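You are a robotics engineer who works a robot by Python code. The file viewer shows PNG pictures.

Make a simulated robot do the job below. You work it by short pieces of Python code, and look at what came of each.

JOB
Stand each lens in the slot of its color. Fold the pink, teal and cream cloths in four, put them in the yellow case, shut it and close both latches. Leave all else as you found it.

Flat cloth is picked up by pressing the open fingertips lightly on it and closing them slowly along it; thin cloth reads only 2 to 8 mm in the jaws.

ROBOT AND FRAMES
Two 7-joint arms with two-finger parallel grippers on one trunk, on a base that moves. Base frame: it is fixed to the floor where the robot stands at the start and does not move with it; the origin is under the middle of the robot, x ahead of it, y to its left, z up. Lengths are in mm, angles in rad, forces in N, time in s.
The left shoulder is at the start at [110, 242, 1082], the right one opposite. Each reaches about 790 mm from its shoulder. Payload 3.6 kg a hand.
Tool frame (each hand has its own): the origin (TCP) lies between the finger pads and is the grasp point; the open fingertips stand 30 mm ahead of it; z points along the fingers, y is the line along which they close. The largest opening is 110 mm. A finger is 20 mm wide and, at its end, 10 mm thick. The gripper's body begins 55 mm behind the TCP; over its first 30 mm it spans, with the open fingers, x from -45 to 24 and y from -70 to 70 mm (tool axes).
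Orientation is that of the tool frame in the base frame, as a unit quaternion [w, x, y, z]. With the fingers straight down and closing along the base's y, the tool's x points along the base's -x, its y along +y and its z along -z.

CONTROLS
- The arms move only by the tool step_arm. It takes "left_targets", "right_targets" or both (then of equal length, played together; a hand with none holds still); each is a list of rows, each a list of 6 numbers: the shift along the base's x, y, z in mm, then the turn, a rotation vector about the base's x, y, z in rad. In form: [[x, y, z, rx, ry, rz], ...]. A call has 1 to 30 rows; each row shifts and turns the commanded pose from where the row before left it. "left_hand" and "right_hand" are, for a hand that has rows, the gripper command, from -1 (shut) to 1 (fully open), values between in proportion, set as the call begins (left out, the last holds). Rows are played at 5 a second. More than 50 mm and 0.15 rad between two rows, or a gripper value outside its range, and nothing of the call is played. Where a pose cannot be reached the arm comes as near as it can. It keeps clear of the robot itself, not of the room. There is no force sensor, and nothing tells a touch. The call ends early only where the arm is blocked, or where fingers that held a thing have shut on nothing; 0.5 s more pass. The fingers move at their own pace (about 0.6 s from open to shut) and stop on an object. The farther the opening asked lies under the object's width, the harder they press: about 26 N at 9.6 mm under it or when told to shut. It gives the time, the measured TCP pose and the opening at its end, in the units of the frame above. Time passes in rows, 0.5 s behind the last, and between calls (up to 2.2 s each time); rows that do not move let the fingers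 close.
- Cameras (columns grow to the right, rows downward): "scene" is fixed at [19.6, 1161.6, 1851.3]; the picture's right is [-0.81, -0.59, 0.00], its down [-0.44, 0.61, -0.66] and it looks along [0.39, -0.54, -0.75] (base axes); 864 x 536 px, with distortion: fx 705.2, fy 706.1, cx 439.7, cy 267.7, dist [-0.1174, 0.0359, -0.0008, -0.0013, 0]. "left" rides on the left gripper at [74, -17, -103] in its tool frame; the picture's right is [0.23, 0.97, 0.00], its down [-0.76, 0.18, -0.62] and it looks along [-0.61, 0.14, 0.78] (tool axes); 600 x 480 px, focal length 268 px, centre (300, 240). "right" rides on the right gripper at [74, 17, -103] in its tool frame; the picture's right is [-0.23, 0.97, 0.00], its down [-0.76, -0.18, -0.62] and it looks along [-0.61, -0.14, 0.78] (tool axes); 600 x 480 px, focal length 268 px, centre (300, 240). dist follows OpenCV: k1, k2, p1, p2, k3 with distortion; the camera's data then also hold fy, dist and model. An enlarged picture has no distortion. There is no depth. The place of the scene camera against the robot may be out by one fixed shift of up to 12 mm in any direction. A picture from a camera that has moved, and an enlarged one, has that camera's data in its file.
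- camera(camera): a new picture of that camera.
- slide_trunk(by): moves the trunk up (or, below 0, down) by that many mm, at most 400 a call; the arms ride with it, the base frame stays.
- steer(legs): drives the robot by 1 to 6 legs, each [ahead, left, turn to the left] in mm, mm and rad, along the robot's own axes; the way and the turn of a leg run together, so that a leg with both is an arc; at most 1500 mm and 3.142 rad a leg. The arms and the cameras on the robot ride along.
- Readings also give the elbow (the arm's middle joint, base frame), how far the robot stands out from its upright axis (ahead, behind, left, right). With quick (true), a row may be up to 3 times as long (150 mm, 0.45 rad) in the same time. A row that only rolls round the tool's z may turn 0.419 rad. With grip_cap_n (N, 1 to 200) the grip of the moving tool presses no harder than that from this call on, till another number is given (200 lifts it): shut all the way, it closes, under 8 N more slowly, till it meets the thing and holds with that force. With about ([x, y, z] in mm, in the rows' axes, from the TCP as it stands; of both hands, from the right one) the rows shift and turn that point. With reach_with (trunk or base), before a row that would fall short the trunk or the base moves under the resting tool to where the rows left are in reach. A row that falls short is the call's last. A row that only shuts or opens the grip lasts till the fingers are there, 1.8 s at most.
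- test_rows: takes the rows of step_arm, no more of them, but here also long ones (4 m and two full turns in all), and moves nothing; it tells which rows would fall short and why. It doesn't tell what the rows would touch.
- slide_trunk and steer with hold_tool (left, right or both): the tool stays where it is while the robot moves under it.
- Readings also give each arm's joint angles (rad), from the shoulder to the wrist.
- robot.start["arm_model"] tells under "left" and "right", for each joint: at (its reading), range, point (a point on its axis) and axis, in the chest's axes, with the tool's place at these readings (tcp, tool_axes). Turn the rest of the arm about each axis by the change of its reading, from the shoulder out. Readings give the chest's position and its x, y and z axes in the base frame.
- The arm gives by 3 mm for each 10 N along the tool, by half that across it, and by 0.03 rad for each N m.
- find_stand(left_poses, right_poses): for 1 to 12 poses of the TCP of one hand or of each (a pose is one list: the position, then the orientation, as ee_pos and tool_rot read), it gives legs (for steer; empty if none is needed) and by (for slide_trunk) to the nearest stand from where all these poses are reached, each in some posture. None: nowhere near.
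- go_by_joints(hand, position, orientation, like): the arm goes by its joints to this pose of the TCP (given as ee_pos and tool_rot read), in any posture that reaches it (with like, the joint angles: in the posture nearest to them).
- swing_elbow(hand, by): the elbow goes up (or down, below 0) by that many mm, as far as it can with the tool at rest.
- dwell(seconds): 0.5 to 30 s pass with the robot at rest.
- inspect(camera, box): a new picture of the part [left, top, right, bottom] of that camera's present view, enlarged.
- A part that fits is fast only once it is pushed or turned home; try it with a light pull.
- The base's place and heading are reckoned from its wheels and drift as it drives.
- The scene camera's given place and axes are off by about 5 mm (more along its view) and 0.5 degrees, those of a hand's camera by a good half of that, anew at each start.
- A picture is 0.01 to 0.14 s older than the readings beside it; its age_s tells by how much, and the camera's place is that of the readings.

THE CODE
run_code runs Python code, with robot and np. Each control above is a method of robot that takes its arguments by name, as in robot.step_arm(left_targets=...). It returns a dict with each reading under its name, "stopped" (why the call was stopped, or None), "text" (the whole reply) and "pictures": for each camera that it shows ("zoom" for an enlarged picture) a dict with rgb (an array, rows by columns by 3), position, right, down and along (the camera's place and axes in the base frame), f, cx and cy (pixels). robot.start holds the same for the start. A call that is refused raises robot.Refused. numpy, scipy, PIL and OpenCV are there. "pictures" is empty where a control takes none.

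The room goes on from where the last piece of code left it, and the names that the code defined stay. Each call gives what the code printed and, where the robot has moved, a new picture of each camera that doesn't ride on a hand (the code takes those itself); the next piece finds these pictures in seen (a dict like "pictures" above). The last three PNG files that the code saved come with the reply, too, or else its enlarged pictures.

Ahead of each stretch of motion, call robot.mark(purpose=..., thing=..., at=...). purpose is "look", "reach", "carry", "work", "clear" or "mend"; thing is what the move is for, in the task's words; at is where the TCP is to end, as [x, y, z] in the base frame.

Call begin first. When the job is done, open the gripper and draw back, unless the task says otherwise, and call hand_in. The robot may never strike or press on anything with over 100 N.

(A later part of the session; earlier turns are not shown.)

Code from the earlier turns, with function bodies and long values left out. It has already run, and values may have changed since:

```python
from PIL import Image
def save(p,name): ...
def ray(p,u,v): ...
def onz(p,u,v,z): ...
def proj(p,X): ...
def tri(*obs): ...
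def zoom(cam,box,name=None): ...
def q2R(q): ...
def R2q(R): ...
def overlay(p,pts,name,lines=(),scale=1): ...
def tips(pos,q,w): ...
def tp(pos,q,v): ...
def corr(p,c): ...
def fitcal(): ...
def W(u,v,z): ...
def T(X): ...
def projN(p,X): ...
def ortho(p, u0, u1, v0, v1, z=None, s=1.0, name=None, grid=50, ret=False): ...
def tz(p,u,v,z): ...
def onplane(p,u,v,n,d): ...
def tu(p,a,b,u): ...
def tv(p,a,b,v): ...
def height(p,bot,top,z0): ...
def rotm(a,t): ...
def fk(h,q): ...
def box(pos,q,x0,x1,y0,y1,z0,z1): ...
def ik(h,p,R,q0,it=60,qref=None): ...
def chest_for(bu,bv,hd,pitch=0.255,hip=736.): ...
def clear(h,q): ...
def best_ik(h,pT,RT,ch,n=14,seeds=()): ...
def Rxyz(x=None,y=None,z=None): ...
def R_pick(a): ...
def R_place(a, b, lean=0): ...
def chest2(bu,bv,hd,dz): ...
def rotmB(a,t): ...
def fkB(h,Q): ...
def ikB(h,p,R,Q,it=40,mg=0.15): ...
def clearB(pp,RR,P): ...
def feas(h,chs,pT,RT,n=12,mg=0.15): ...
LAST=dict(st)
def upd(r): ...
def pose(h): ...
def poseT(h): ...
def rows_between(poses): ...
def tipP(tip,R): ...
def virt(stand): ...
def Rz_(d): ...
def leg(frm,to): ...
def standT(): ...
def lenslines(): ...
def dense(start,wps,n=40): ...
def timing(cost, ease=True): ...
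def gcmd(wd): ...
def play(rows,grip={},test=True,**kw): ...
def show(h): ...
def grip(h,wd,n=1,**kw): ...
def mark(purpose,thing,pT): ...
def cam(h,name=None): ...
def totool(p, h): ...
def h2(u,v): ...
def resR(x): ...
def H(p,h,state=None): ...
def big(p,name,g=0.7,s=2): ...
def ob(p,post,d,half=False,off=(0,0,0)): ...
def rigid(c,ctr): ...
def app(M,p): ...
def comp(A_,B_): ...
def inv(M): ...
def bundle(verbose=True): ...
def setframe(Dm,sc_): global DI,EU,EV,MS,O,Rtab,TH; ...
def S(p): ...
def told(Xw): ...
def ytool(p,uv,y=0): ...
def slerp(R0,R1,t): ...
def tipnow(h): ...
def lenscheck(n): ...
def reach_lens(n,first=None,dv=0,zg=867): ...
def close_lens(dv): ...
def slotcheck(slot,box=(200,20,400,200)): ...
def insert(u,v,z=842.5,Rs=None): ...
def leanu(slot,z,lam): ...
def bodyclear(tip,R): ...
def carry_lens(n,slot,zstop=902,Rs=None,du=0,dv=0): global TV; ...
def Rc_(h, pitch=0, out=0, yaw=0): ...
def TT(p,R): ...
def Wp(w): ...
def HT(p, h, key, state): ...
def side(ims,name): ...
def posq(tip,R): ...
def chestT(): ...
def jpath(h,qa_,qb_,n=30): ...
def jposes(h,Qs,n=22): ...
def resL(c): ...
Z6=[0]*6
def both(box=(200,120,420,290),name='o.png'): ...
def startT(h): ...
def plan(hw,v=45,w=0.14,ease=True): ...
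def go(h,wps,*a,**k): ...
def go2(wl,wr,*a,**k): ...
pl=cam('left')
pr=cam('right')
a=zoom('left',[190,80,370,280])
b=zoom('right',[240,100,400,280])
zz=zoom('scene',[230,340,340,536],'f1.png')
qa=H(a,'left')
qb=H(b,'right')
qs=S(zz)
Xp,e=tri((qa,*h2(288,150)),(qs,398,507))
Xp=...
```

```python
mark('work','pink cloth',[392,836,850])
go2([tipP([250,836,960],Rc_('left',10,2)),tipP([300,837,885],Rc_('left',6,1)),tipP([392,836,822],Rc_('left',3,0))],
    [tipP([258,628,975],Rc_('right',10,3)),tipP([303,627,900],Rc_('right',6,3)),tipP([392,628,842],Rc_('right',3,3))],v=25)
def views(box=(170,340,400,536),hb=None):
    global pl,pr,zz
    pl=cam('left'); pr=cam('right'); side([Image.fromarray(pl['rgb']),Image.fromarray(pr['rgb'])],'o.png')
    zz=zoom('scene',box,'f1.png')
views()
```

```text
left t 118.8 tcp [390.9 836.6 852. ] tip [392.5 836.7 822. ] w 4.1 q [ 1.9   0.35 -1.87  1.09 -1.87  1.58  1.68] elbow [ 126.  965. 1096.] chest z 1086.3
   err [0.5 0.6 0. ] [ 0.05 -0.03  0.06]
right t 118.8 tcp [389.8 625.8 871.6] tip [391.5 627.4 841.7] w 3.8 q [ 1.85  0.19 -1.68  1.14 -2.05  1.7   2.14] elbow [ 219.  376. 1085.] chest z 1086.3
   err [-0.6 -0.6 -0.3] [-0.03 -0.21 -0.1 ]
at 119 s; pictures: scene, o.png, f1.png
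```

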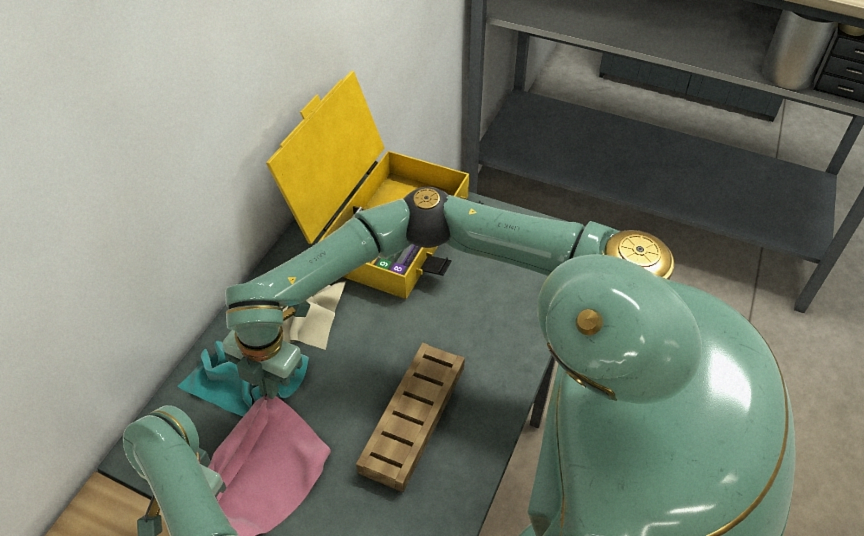

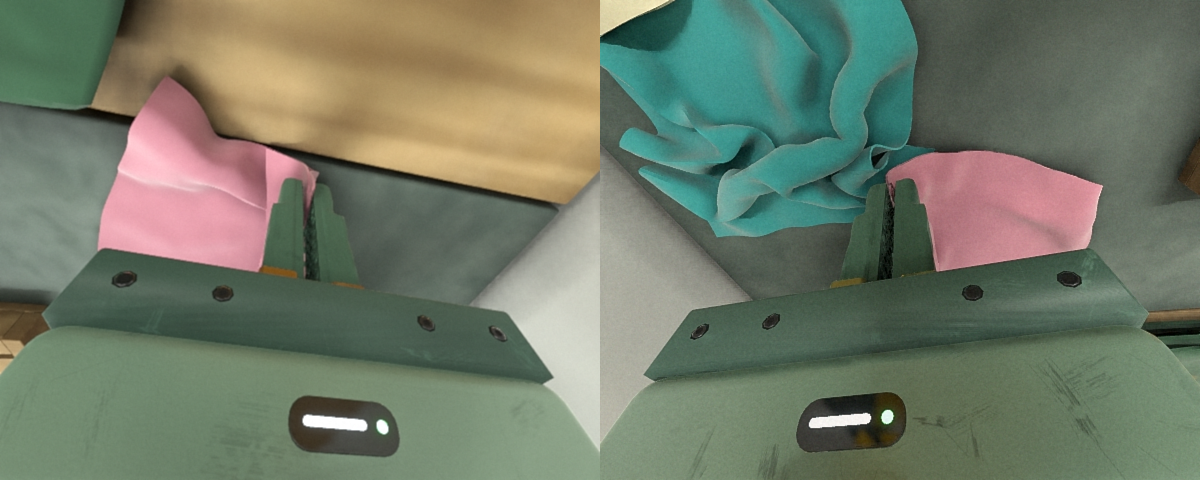

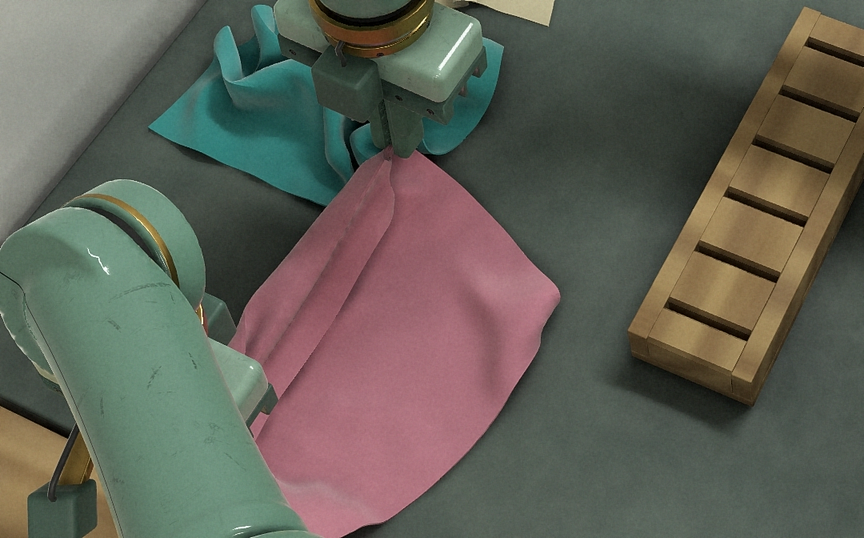

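```python
def tri3(u0=200,u1=480,v0=560,v1=920,s=1.6,z=798.5,name='o.png'):
    ims=[ortho(p,u0,u1,v0,v1,z=z,s=s,grid=50) for p in (H(pl,'left'),S(zz),H(pr,'right'))]
    side(ims,name)
tri3()
a=zoom('left',[80,50,330,250]); big(a,'l.png',1); b=zoom('right',[280,120,520,280]); big(b,'r.png',1)
```

```text
at 119 s; pictures: o.png, l.png, r.png
```

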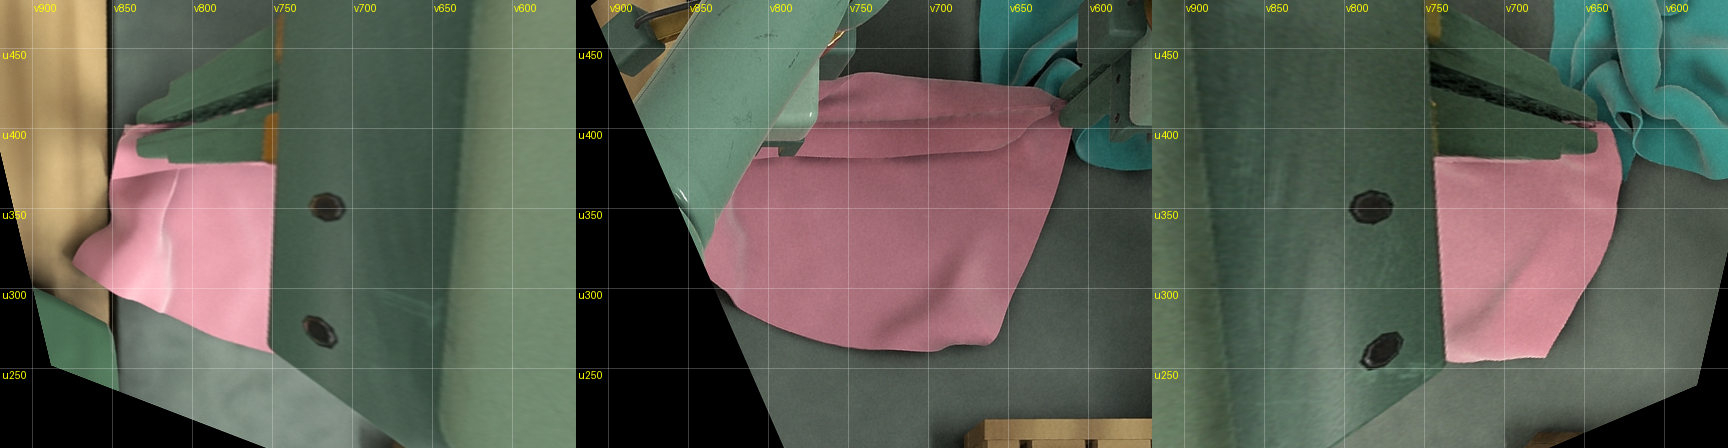

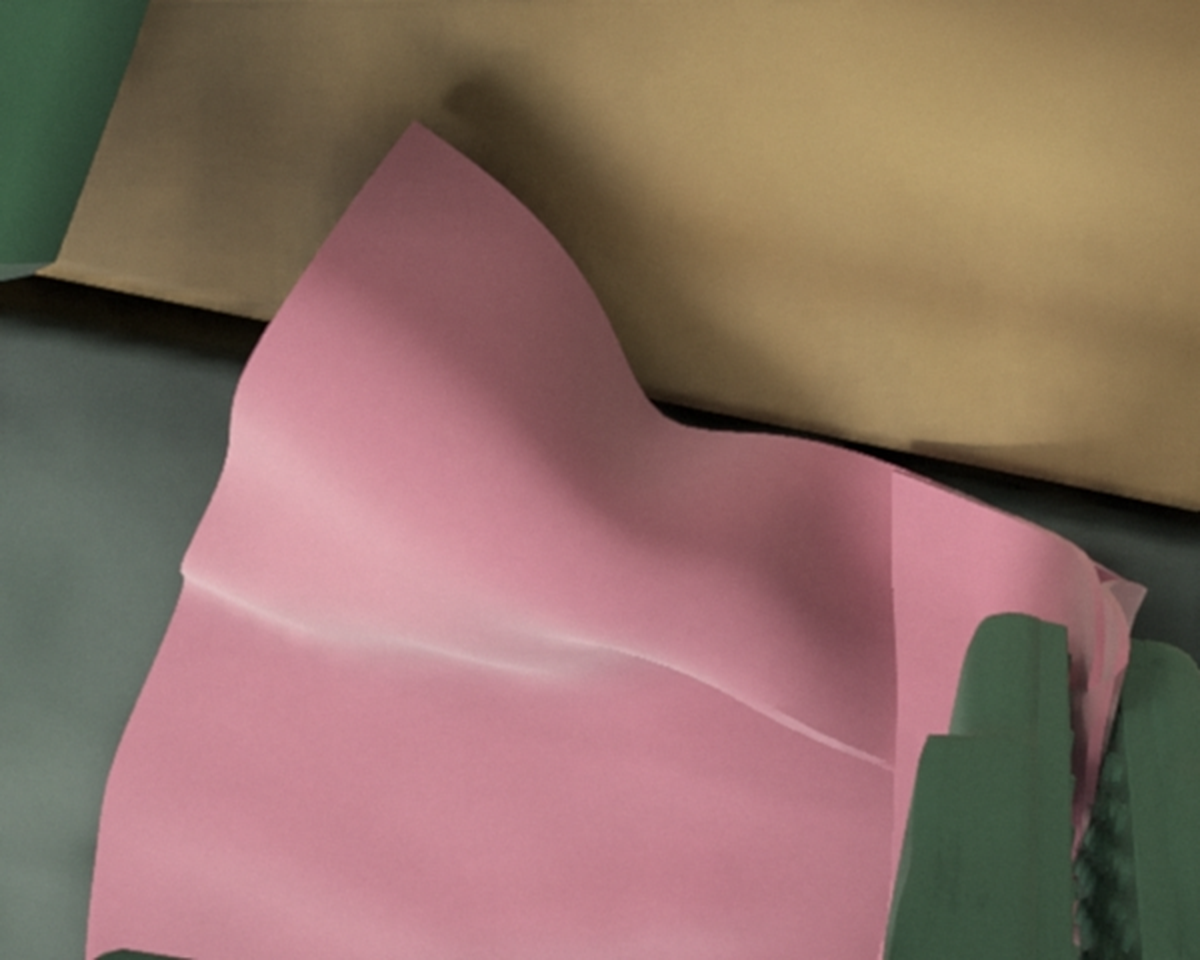

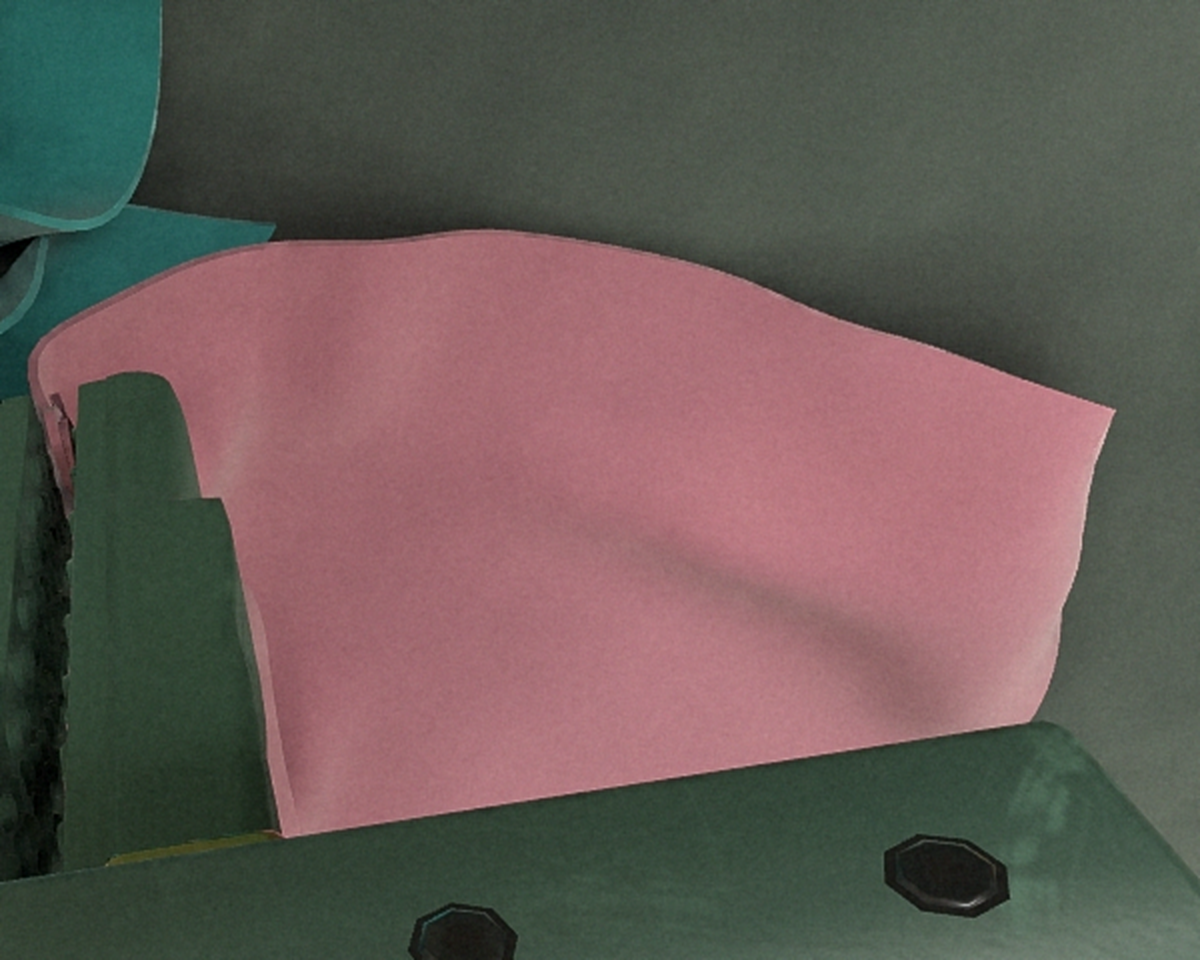

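```python
mark('work','pink cloth',[412,780,845])
go2([tipP([404,810,818],Rc_('left',3,0)),tipP([412,778,815],Rc_('left',3,0))],[tipP([400,603,848],Rc_('right',3,3)),tipP([405,574,848],Rc_('right',3,3))],v=20)
views(); tri3(220,480,520,880)
a=zoom('left',[60,40,330,260]); big(a,'l.png',1)
```

```text
left t 120.4 tcp [410.5 778.3 845.7] tip [412.  778.3 815.7] w 4.1 q [ 1.86  0.16 -1.86  0.89 -1.86  1.59  1.67] elbow [ 145.  906. 1085.] chest z 1086.3
   err [0.  0.3 0.7] [-0.02  0.07  0.22]
right t 120.4 tcp [403.7 572.6 878.3] tip [405.1 574.3 848.4] w 3.8 q [ 1.86  0.33 -1.68  1.2  -2.03  1.7   2.07] elbow [ 217.  334. 1090.] chest z 1086.3
   err [0.3 0.2 0.4] [ 0.12  0.35 -0.08]
at 120 s; pictures: scene, f1.png, o.png, l.png
```

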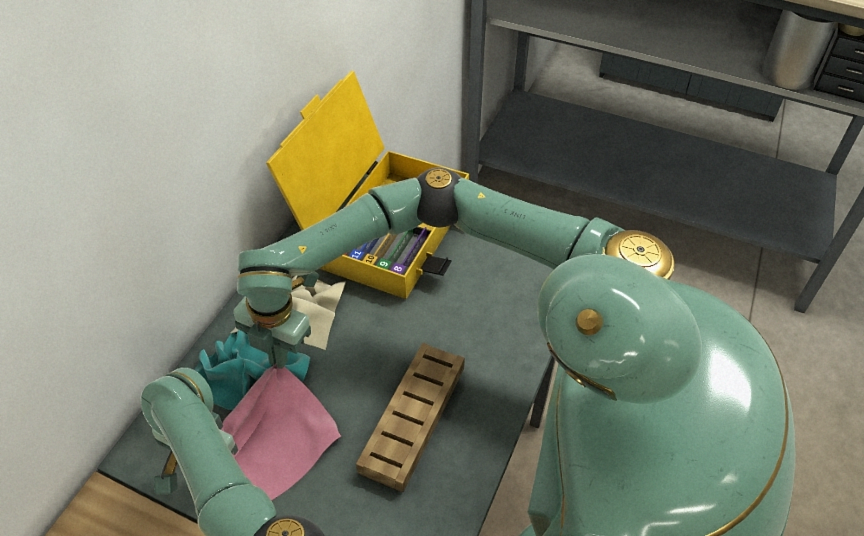

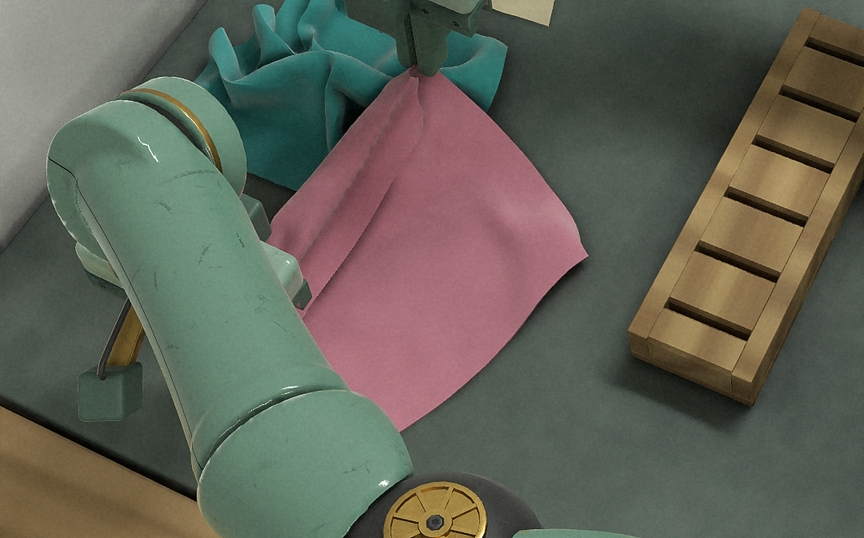

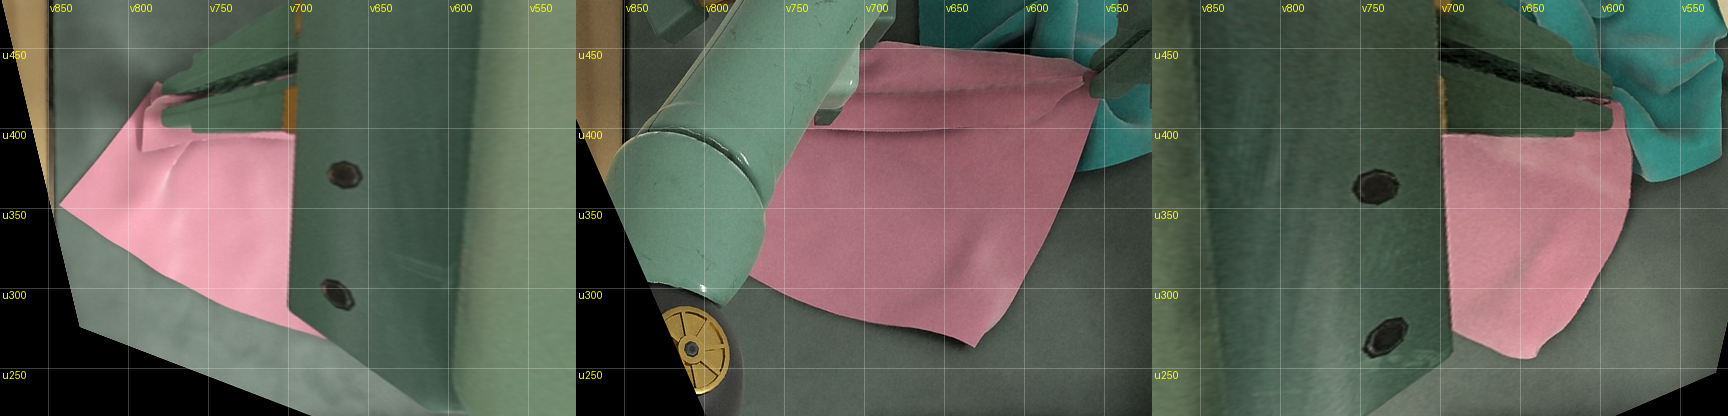

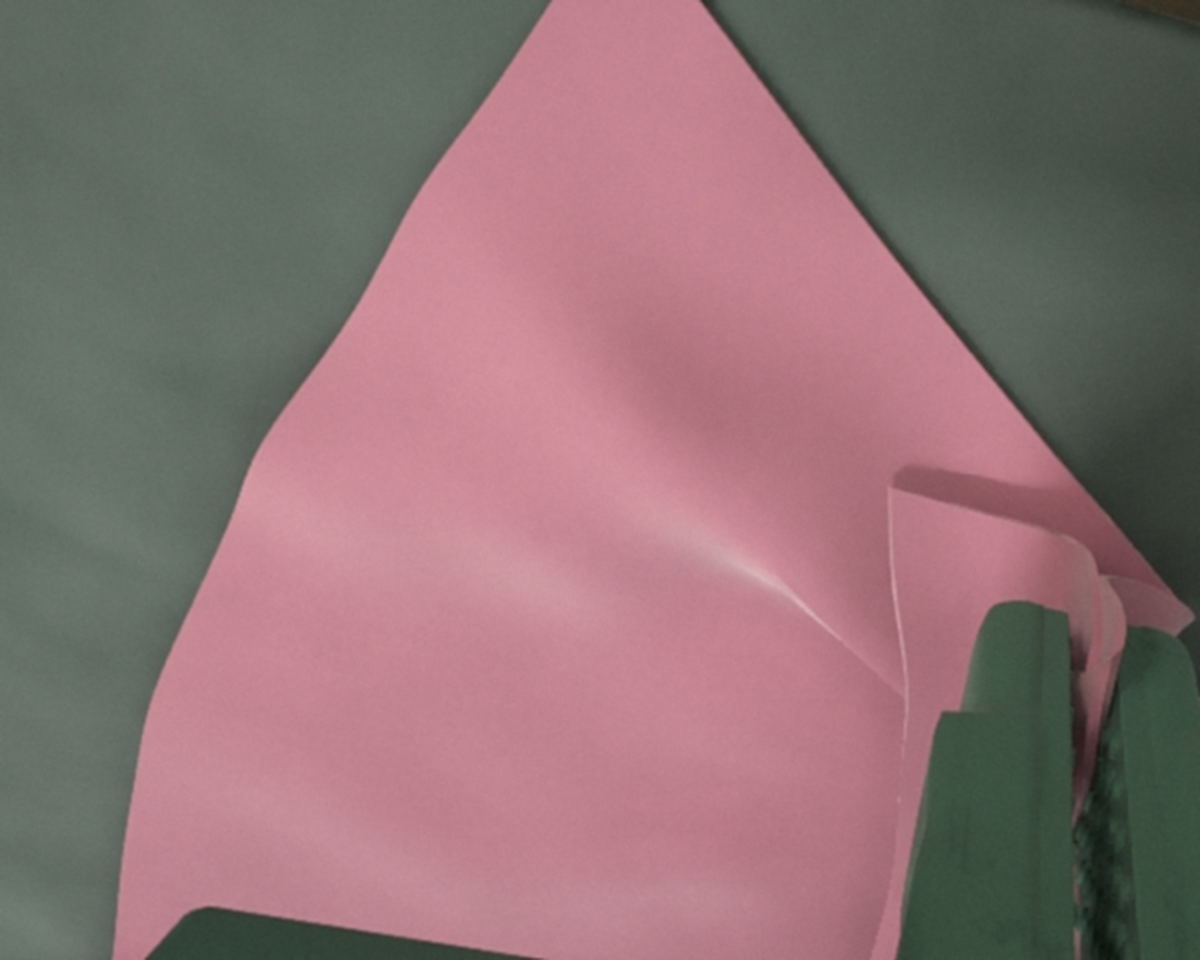

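```python
mark('reach','pink cloth',[366,818,875])
r=upd(robot.step_arm(left_targets=[Z6],right_targets=[Z6],left_hand=gcmd(26),right_hand=gcmd(26),grip_cap_n=200))
RLp=Rc_('left',0,0,-35); RRp=Rc_('right',0,0,-22)
go2([tipP([408,783,848],Rc_('left',2,0,-6)),tipP([366,818,845],RLp)],[tipP([392,578,875],Rc_('right',2,2,-4)),tipP([287,635,845],RRp)],v=35)
views(); tri3(220,480,520,880)
a=zoom('left',[170,100,420,300]); big(a,'l.png',1); b=zoom('right',[180,100,430,300]); big(b,'r.png',1)
```

```text
left t 123.0 tcp [365.9 817.9 875.7] tip [365.9 818.  845.7] w 25.9 q [ 1.98  0.37 -1.9   1.21 -1.83  1.64  1.12] elbow [ 123.  969. 1118.] chest z 1086.3
   err [-0.1 -0.1  0.7] [ 0.15 -0.07 -0.19]
right t 123.0 tcp [287.1 635.5 874.2] tip [287.2 635.6 844.2] w 25.7 q [ 1.83  0.26 -1.64  1.56 -2.13  1.82  2.81] elbow [ 219.  354. 1083.] chest z 1086.3
   err [ 0.1  0.5 -0.8] [ 0.15 -0.05  0.13]
at 123 s; pictures: scene, o.png, l.png, r.png
```

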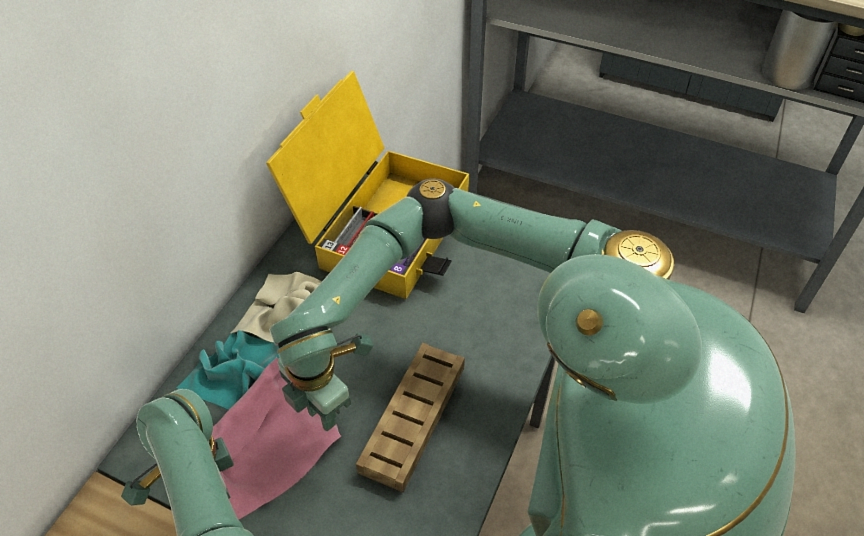

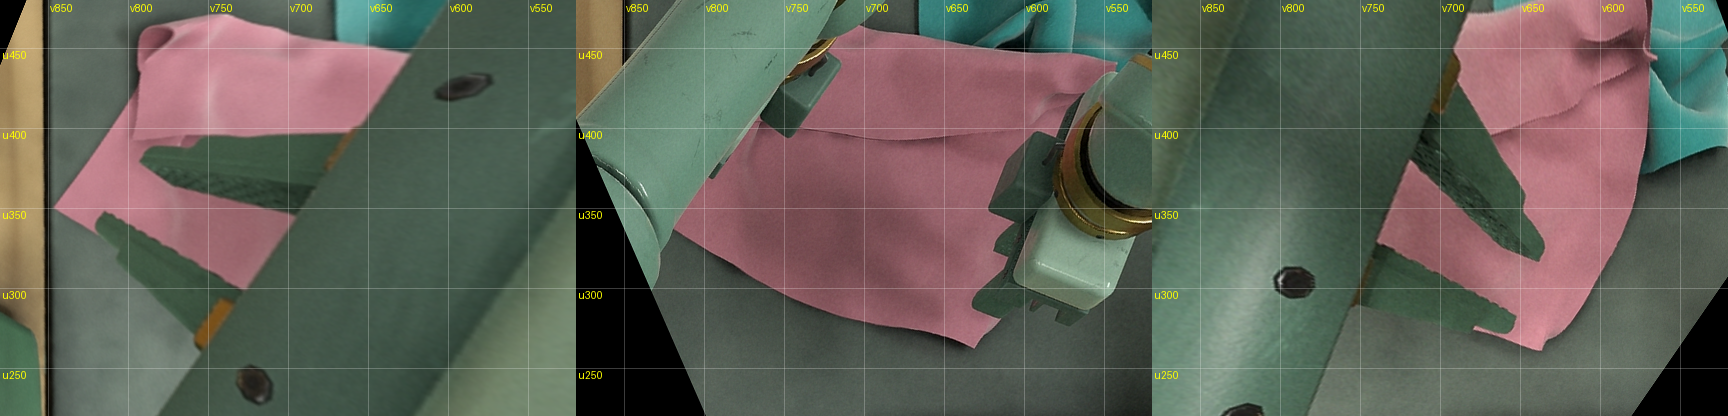

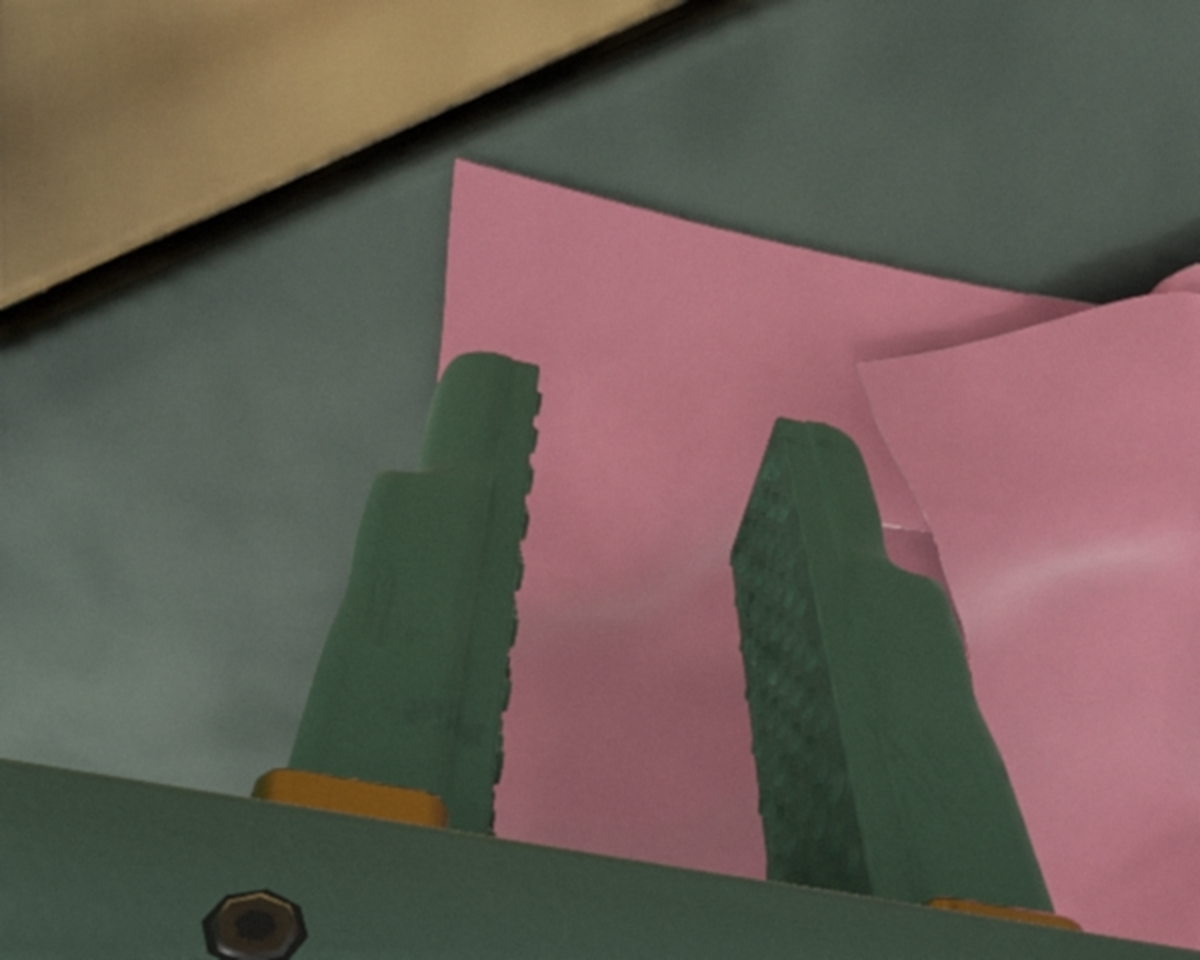

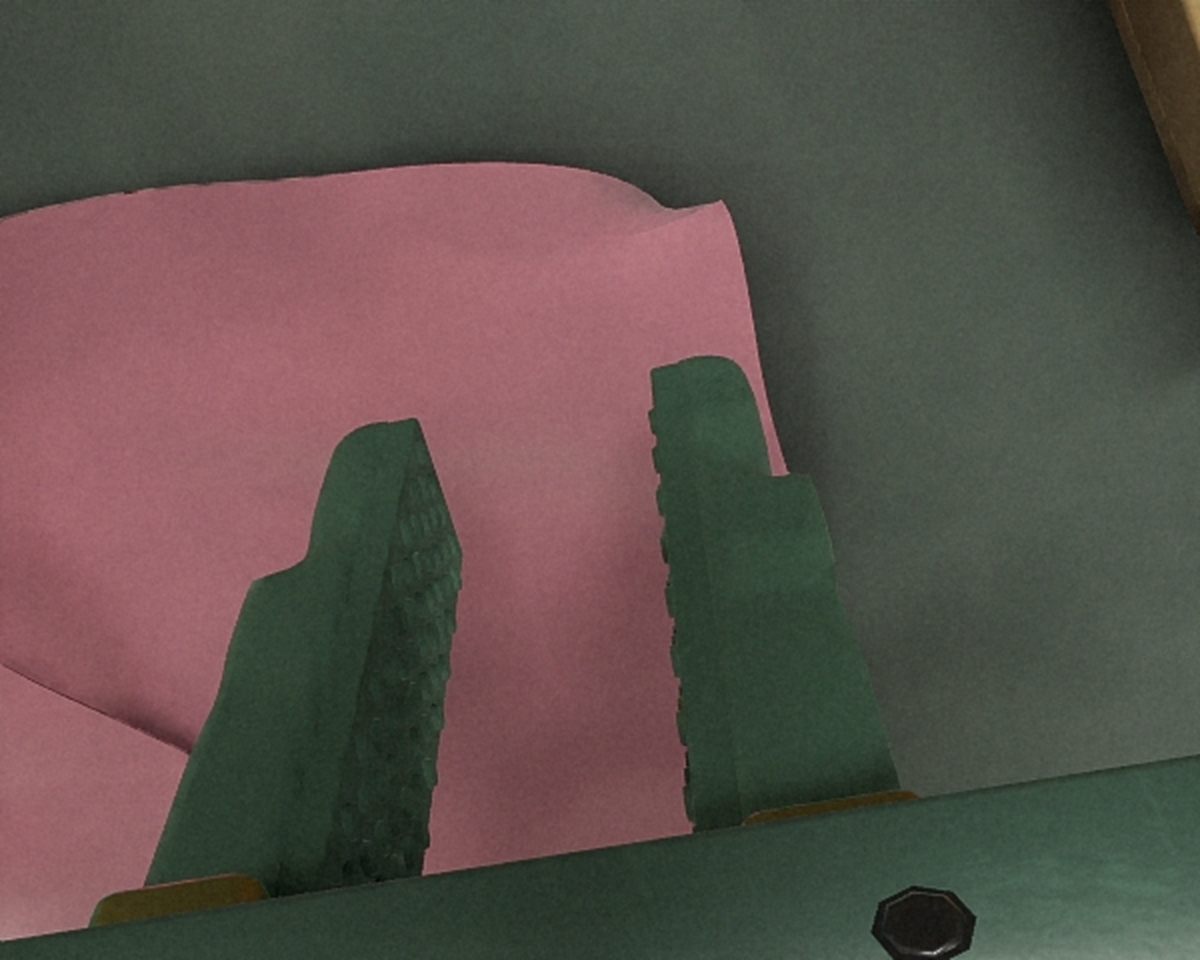

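```python
def foot(tip,R,wd,z=798.5):
    L=[]
    for s in (-1,1):
        pts=[np.array(tip,float)+R@np.array([x,s*(wd/2+y),0]) for x,y in [(-10,0),(10,0),(10,10),(-10,10),(-10,0)]]
        L.append([W(p[0],p[1],z) for p in pts])
    return L
qa=H(a,'left'); qb=H(b,'right')
cl=tz(qa,*h2(457,158),798.5); print('left corner',cl,tz(qa,*h2(440,365),798.5),tz(qa,*h2(800,246),798.5))
cr=tz(qb,*h2(722,202),798.5); print('right corner',cr,tz(qb,*h2(785,465),798.5),tz(qb,*h2(480,162),798.5),tz(qb,*h2(130,190),798.5))
c=zoom('right',[290,115,370,180]); big(c,'r.png',1)
zoom('scene',[305,400,365,460],'f1.png')
```

```text
left corner [350.9  846.42 798.5 ] [335.03 820.45 798.5 ] [390.31 817.49 798.5 ]
right corner [261.25 637.25 798.5 ] [274.01 678.16 798.5 ] [285.27 614.19 798.5 ] [326.79 590.04 798.5 ]
at 123 s; pictures: r.png, f1.png
```

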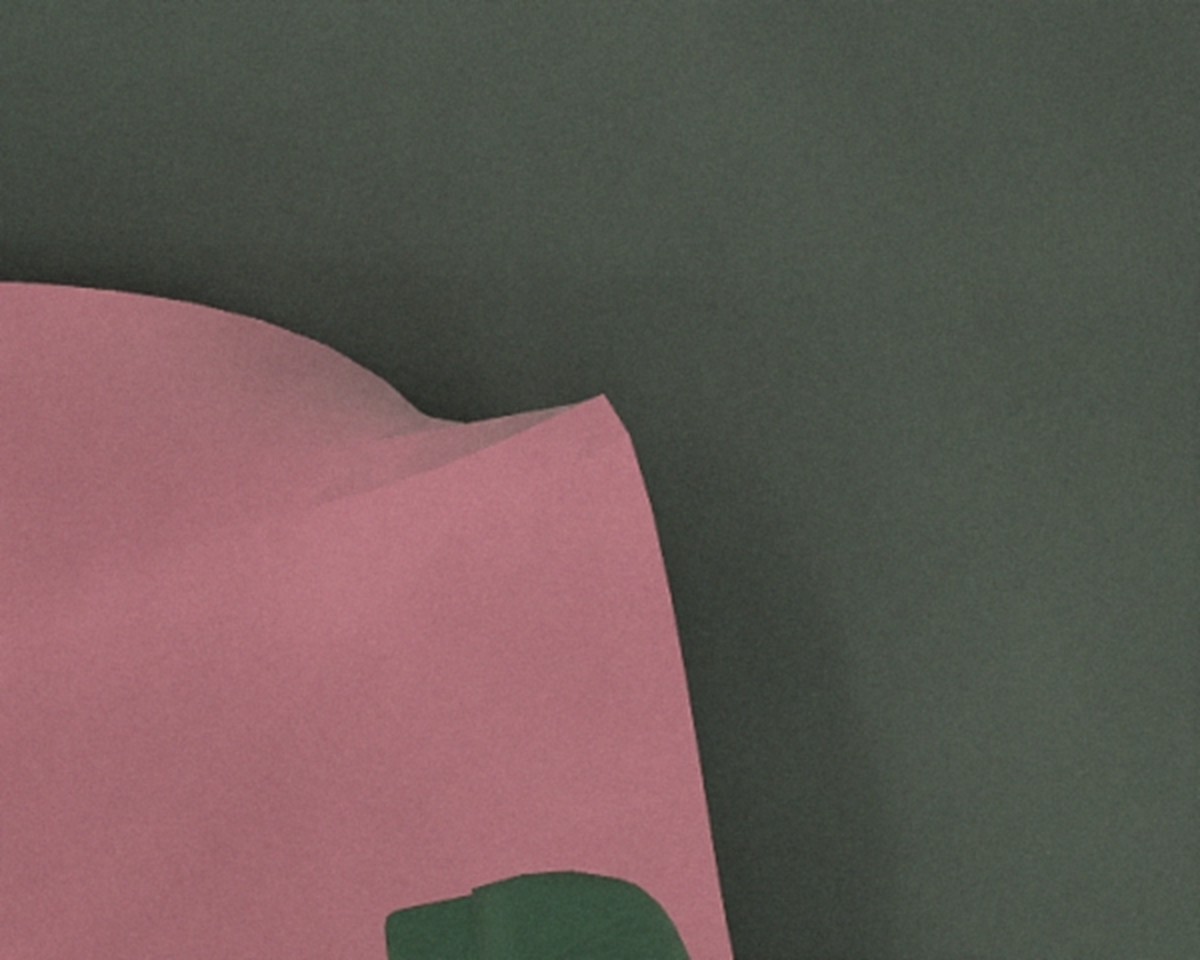

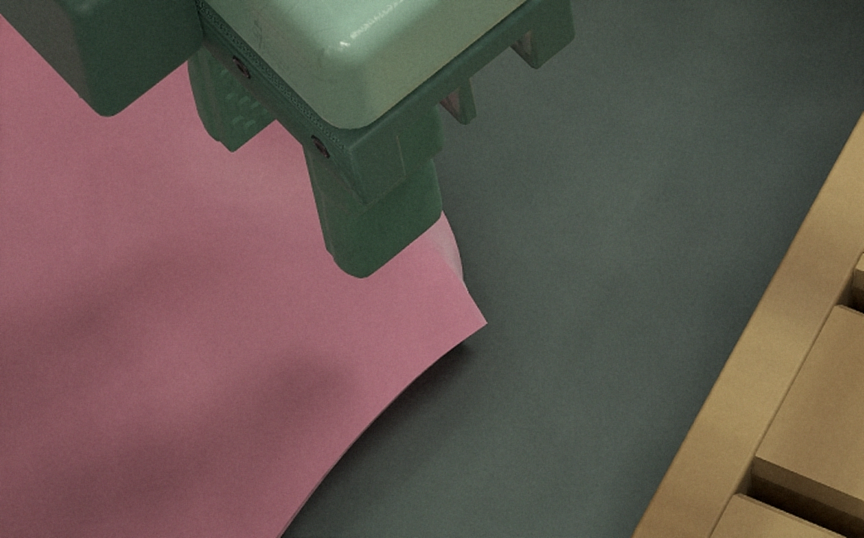

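```python
RLp=Rc_('left',0,0,-34)
mark('reach','pink cloth',[364,823,828])
go2([tipP([364.2,823,815],RLp),tipP([364.2,823,794.5],RLp)],[tipP([288.4,635.2,815],RRp),tipP([288.4,635.2,795],RRp)],v=14)
a,b=both(name='f1.png')
mark('work','pink cloth',[364,823,828])
r=upd(robot.step_arm(left_targets=[Z6],right_targets=[Z6],left_hand=-1,right_hand=-1,grip_cap_n=25)); print(r['stopped']); show('left'); show('right')
a,b=both()
```

```text
left t 124.3 tcp [364.4 822.5 828.5] tip [364.5 822.5 798.5] w 25.9 q [ 1.88  0.37 -1.9   1.19 -1.85  1.55  1.17] elbow [ 125.  969. 1089.] chest z 1087.0
   err [ 0.2 -0.5  4. ] [-0.07 -0.15 -0.37]
right t 124.3 tcp [288.  635.  829.6] tip [288.  635.  799.6] w 25.4 q [ 1.75  0.25 -1.67  1.52 -2.18  1.75  2.84] elbow [ 217.  357. 1055.] chest z 1087.0
   err [-0.4 -0.2  4.6] [ 0.05  0.15 -0.35]
None
left t 129.5 tcp [363.3 822.8 828.1] tip [363.3 822.6 798.1] w 0.0 q [ 1.88  0.37 -1.9   1.19 -1.85  1.55  1.17] elbow [ 125.  969. 1089.] chest z 1086.6
right t 129.5 tcp [287.  635.9 829.6] tip [286.9 635.9 799.6] w 0.0 q [ 1.75  0.25 -1.67  1.52 -2.18  1.75  2.84] elbow [ 217.  358. 1055.] chest z 1086.6
at 130 s; pictures: scene, f1.png, o.png
```

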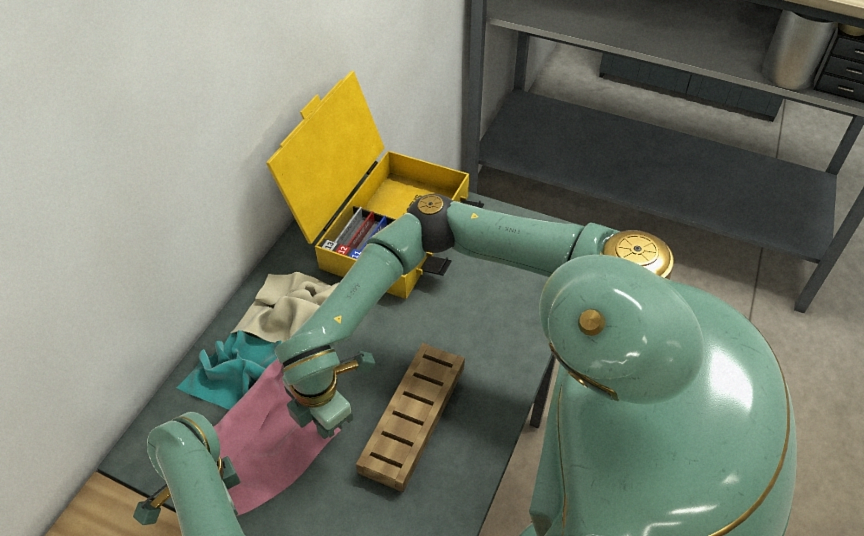

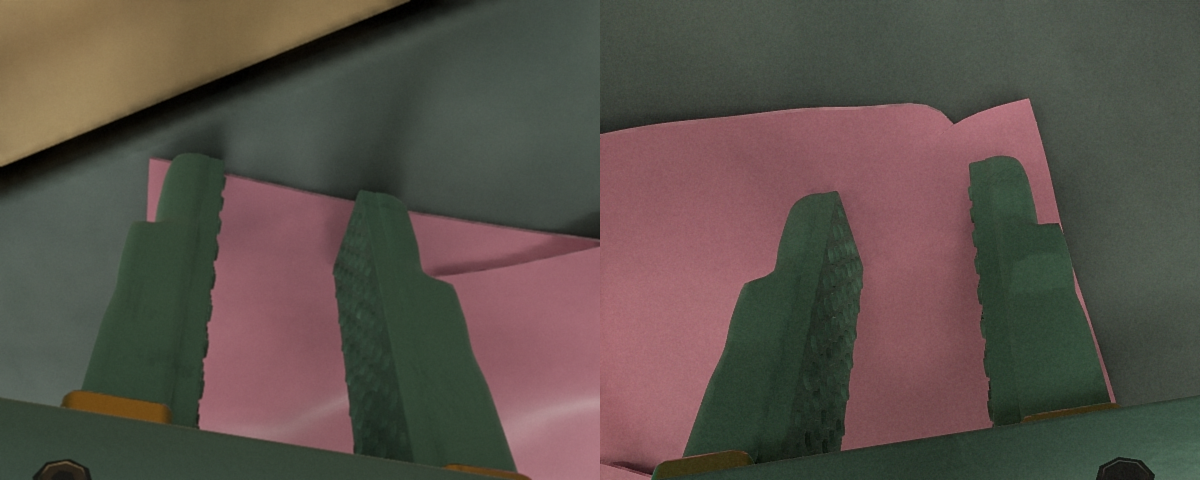

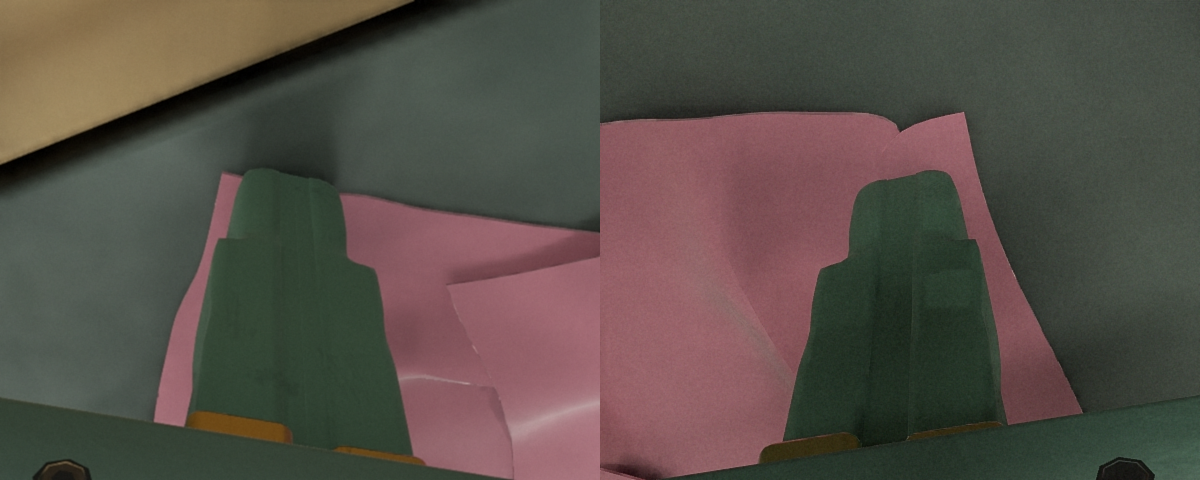

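```python
def nvec(R,h): return R[:,1]*(1 if h=='left' else -1)
tl=tipnow('left'); tr=tipnow('right'); nl=nvec(RLp,'left'); nr=nvec(RRp,'right')
cL=tl+18.5*nl; cR=tr+19*nr+RRp[:,0]*6
def at(c,z): return [c[0],c[1],z]
mark('mend','pink cloth',at(cL,828))
go2([tipP(at(tl,808),RLp)],[tipP(at(tr,809),RRp)],v=14)
go2([tipP(at(cL,809),RLp),tipP(at(cL,795.3),RLp)],[tipP(at(cR,810),RRp),tipP(at(cR,796.8),RRp)],gl=46,gr=46,v=9,grip_cap_n=200)
a,b=both(name='f1.png')
mark('work','pink cloth',at(cL,828))
r=upd(robot.step_arm(left_targets=[Z6]*5,right_targets=[Z6]*5,left_hand=-1,right_hand=-1,grip_cap_n=7.5)); print(r['stopped']); show('left'); show('right')
a,b=both()
```

```text
left t 130.6 tcp [363.  822.3 838.4] tip [363.  822.2 808.4] w 0.0 q [ 1.9   0.38 -1.9   1.21 -1.85  1.57  1.17] elbow [ 123.  971. 1096.] chest z 1086.0
   err [-0.3 -0.3  0.4] [-0.15  0.07  0.05]
right t 130.6 tcp [286.7 635.2 839.5] tip [286.6 635.2 809.5] w 0.0 q [ 1.77  0.25 -1.66  1.54 -2.17  1.77  2.85] elbow [ 218.  355. 1061.] chest z 1086.0
   err [-0.2 -0.6  0.5] [-0.15  0.05 -0.35]
left t 132.1 tcp [379.2 812.4 828.5] tip [379.2 812.2 798.5] w 46.2 q [ 1.87  0.3  -1.9   1.07 -1.84  1.57  1.12] elbow [ 132.  950. 1085.] chest z 1086.5
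   err [0.6 0.1 3.2] [-0.4   0.09  0.05]
right t 132.1 tcp [302.2 623.7 829.2] tip [302.2 623.8 799.2] w 45.6 q [ 1.75  0.27 -1.67  1.5  -2.17  1.74  2.78] elbow [ 218.  349. 1056.] chest z 1086.5
   err [-0.   0.5  2.4] [0.1  0.05 0.22]
None
left t 136.3 tcp [378.9 812.3 828.7] tip [379.1 812.1 798.7] w 2.7 q [ 1.87  0.31 -1.89  1.09 -1.84  1.56  1.13] elbow [ 132.  952. 1086.] chest z 1086.3
right t 136.3 tcp [302.7 623.9 829.3] tip [302.6 623.8 799.3] w 6.5 q [ 1.75  0.27 -1.67  1.49 -2.17  1.75  2.78] elbow [ 218.  350. 1056.] chest z 1086.3
at 136 s; pictures: scene, f1.png, o.png
```

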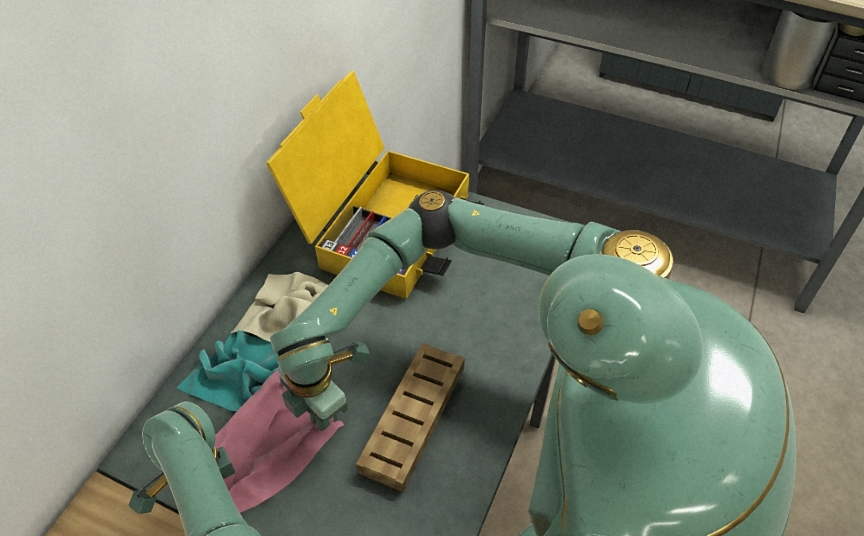

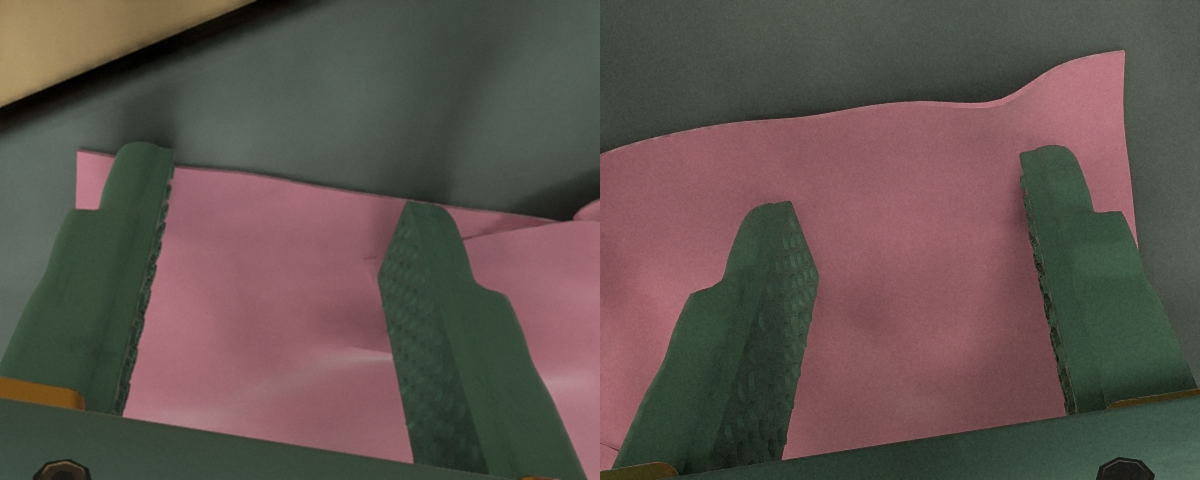

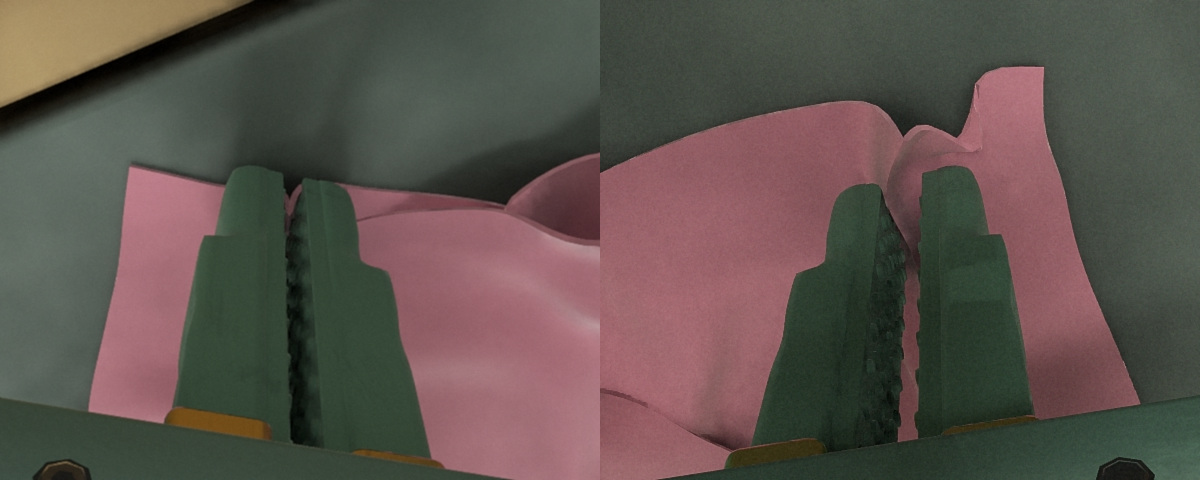

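```python
mark('work','pink cloth',[280,822,1030])
go2([tipP([368,814,840],Rc_('left',2,0,-26)),tipP([310,818,950],Rc_('left',8,1,-5)),tipP([270,818,1005],Rc_('left',12,2))],
    [tipP([300,622,840],Rc_('right',2,0,-17)),tipP([285,616,950],Rc_('right',8,1,-3)),tipP([270,615,1005],Rc_('right',12,2))],gl=0,gr=0,v=30,grip_cap_n=25)
views((200,320,400,536))
a=zoom('left',[170,60,400,290]); big(a,'l.png',1); b=zoom('right',[200,60,430,290]); big(b,'r.png',1)
```

```text
left t 138.7 tcp [ 263.5  819.7 1034.2] tip [ 269.8  818.6 1004.9] w 2.4 q [ 2.29  0.7  -1.71  1.85 -1.91  1.79  2.  ] elbow [  43. 1051. 1192.] chest z 1086.6
   err [-0.3  0.6 -0.1] [ 0.09 -0.2  -0.22]
right t 138.7 tcp [ 263.7  614.  1034.4] tip [ 269.9  615.1 1005.1] w 2.2 q [ 2.19  0.36 -1.55  1.77 -2.06  1.96  2.49] elbow [ 196.  320. 1190.] chest z 1086.6
   err [-0.1  0.   0.1] [ 0.18 -0.03  0.1 ]
at 140 s; pictures: scene, f1.png, l.png, r.png
```

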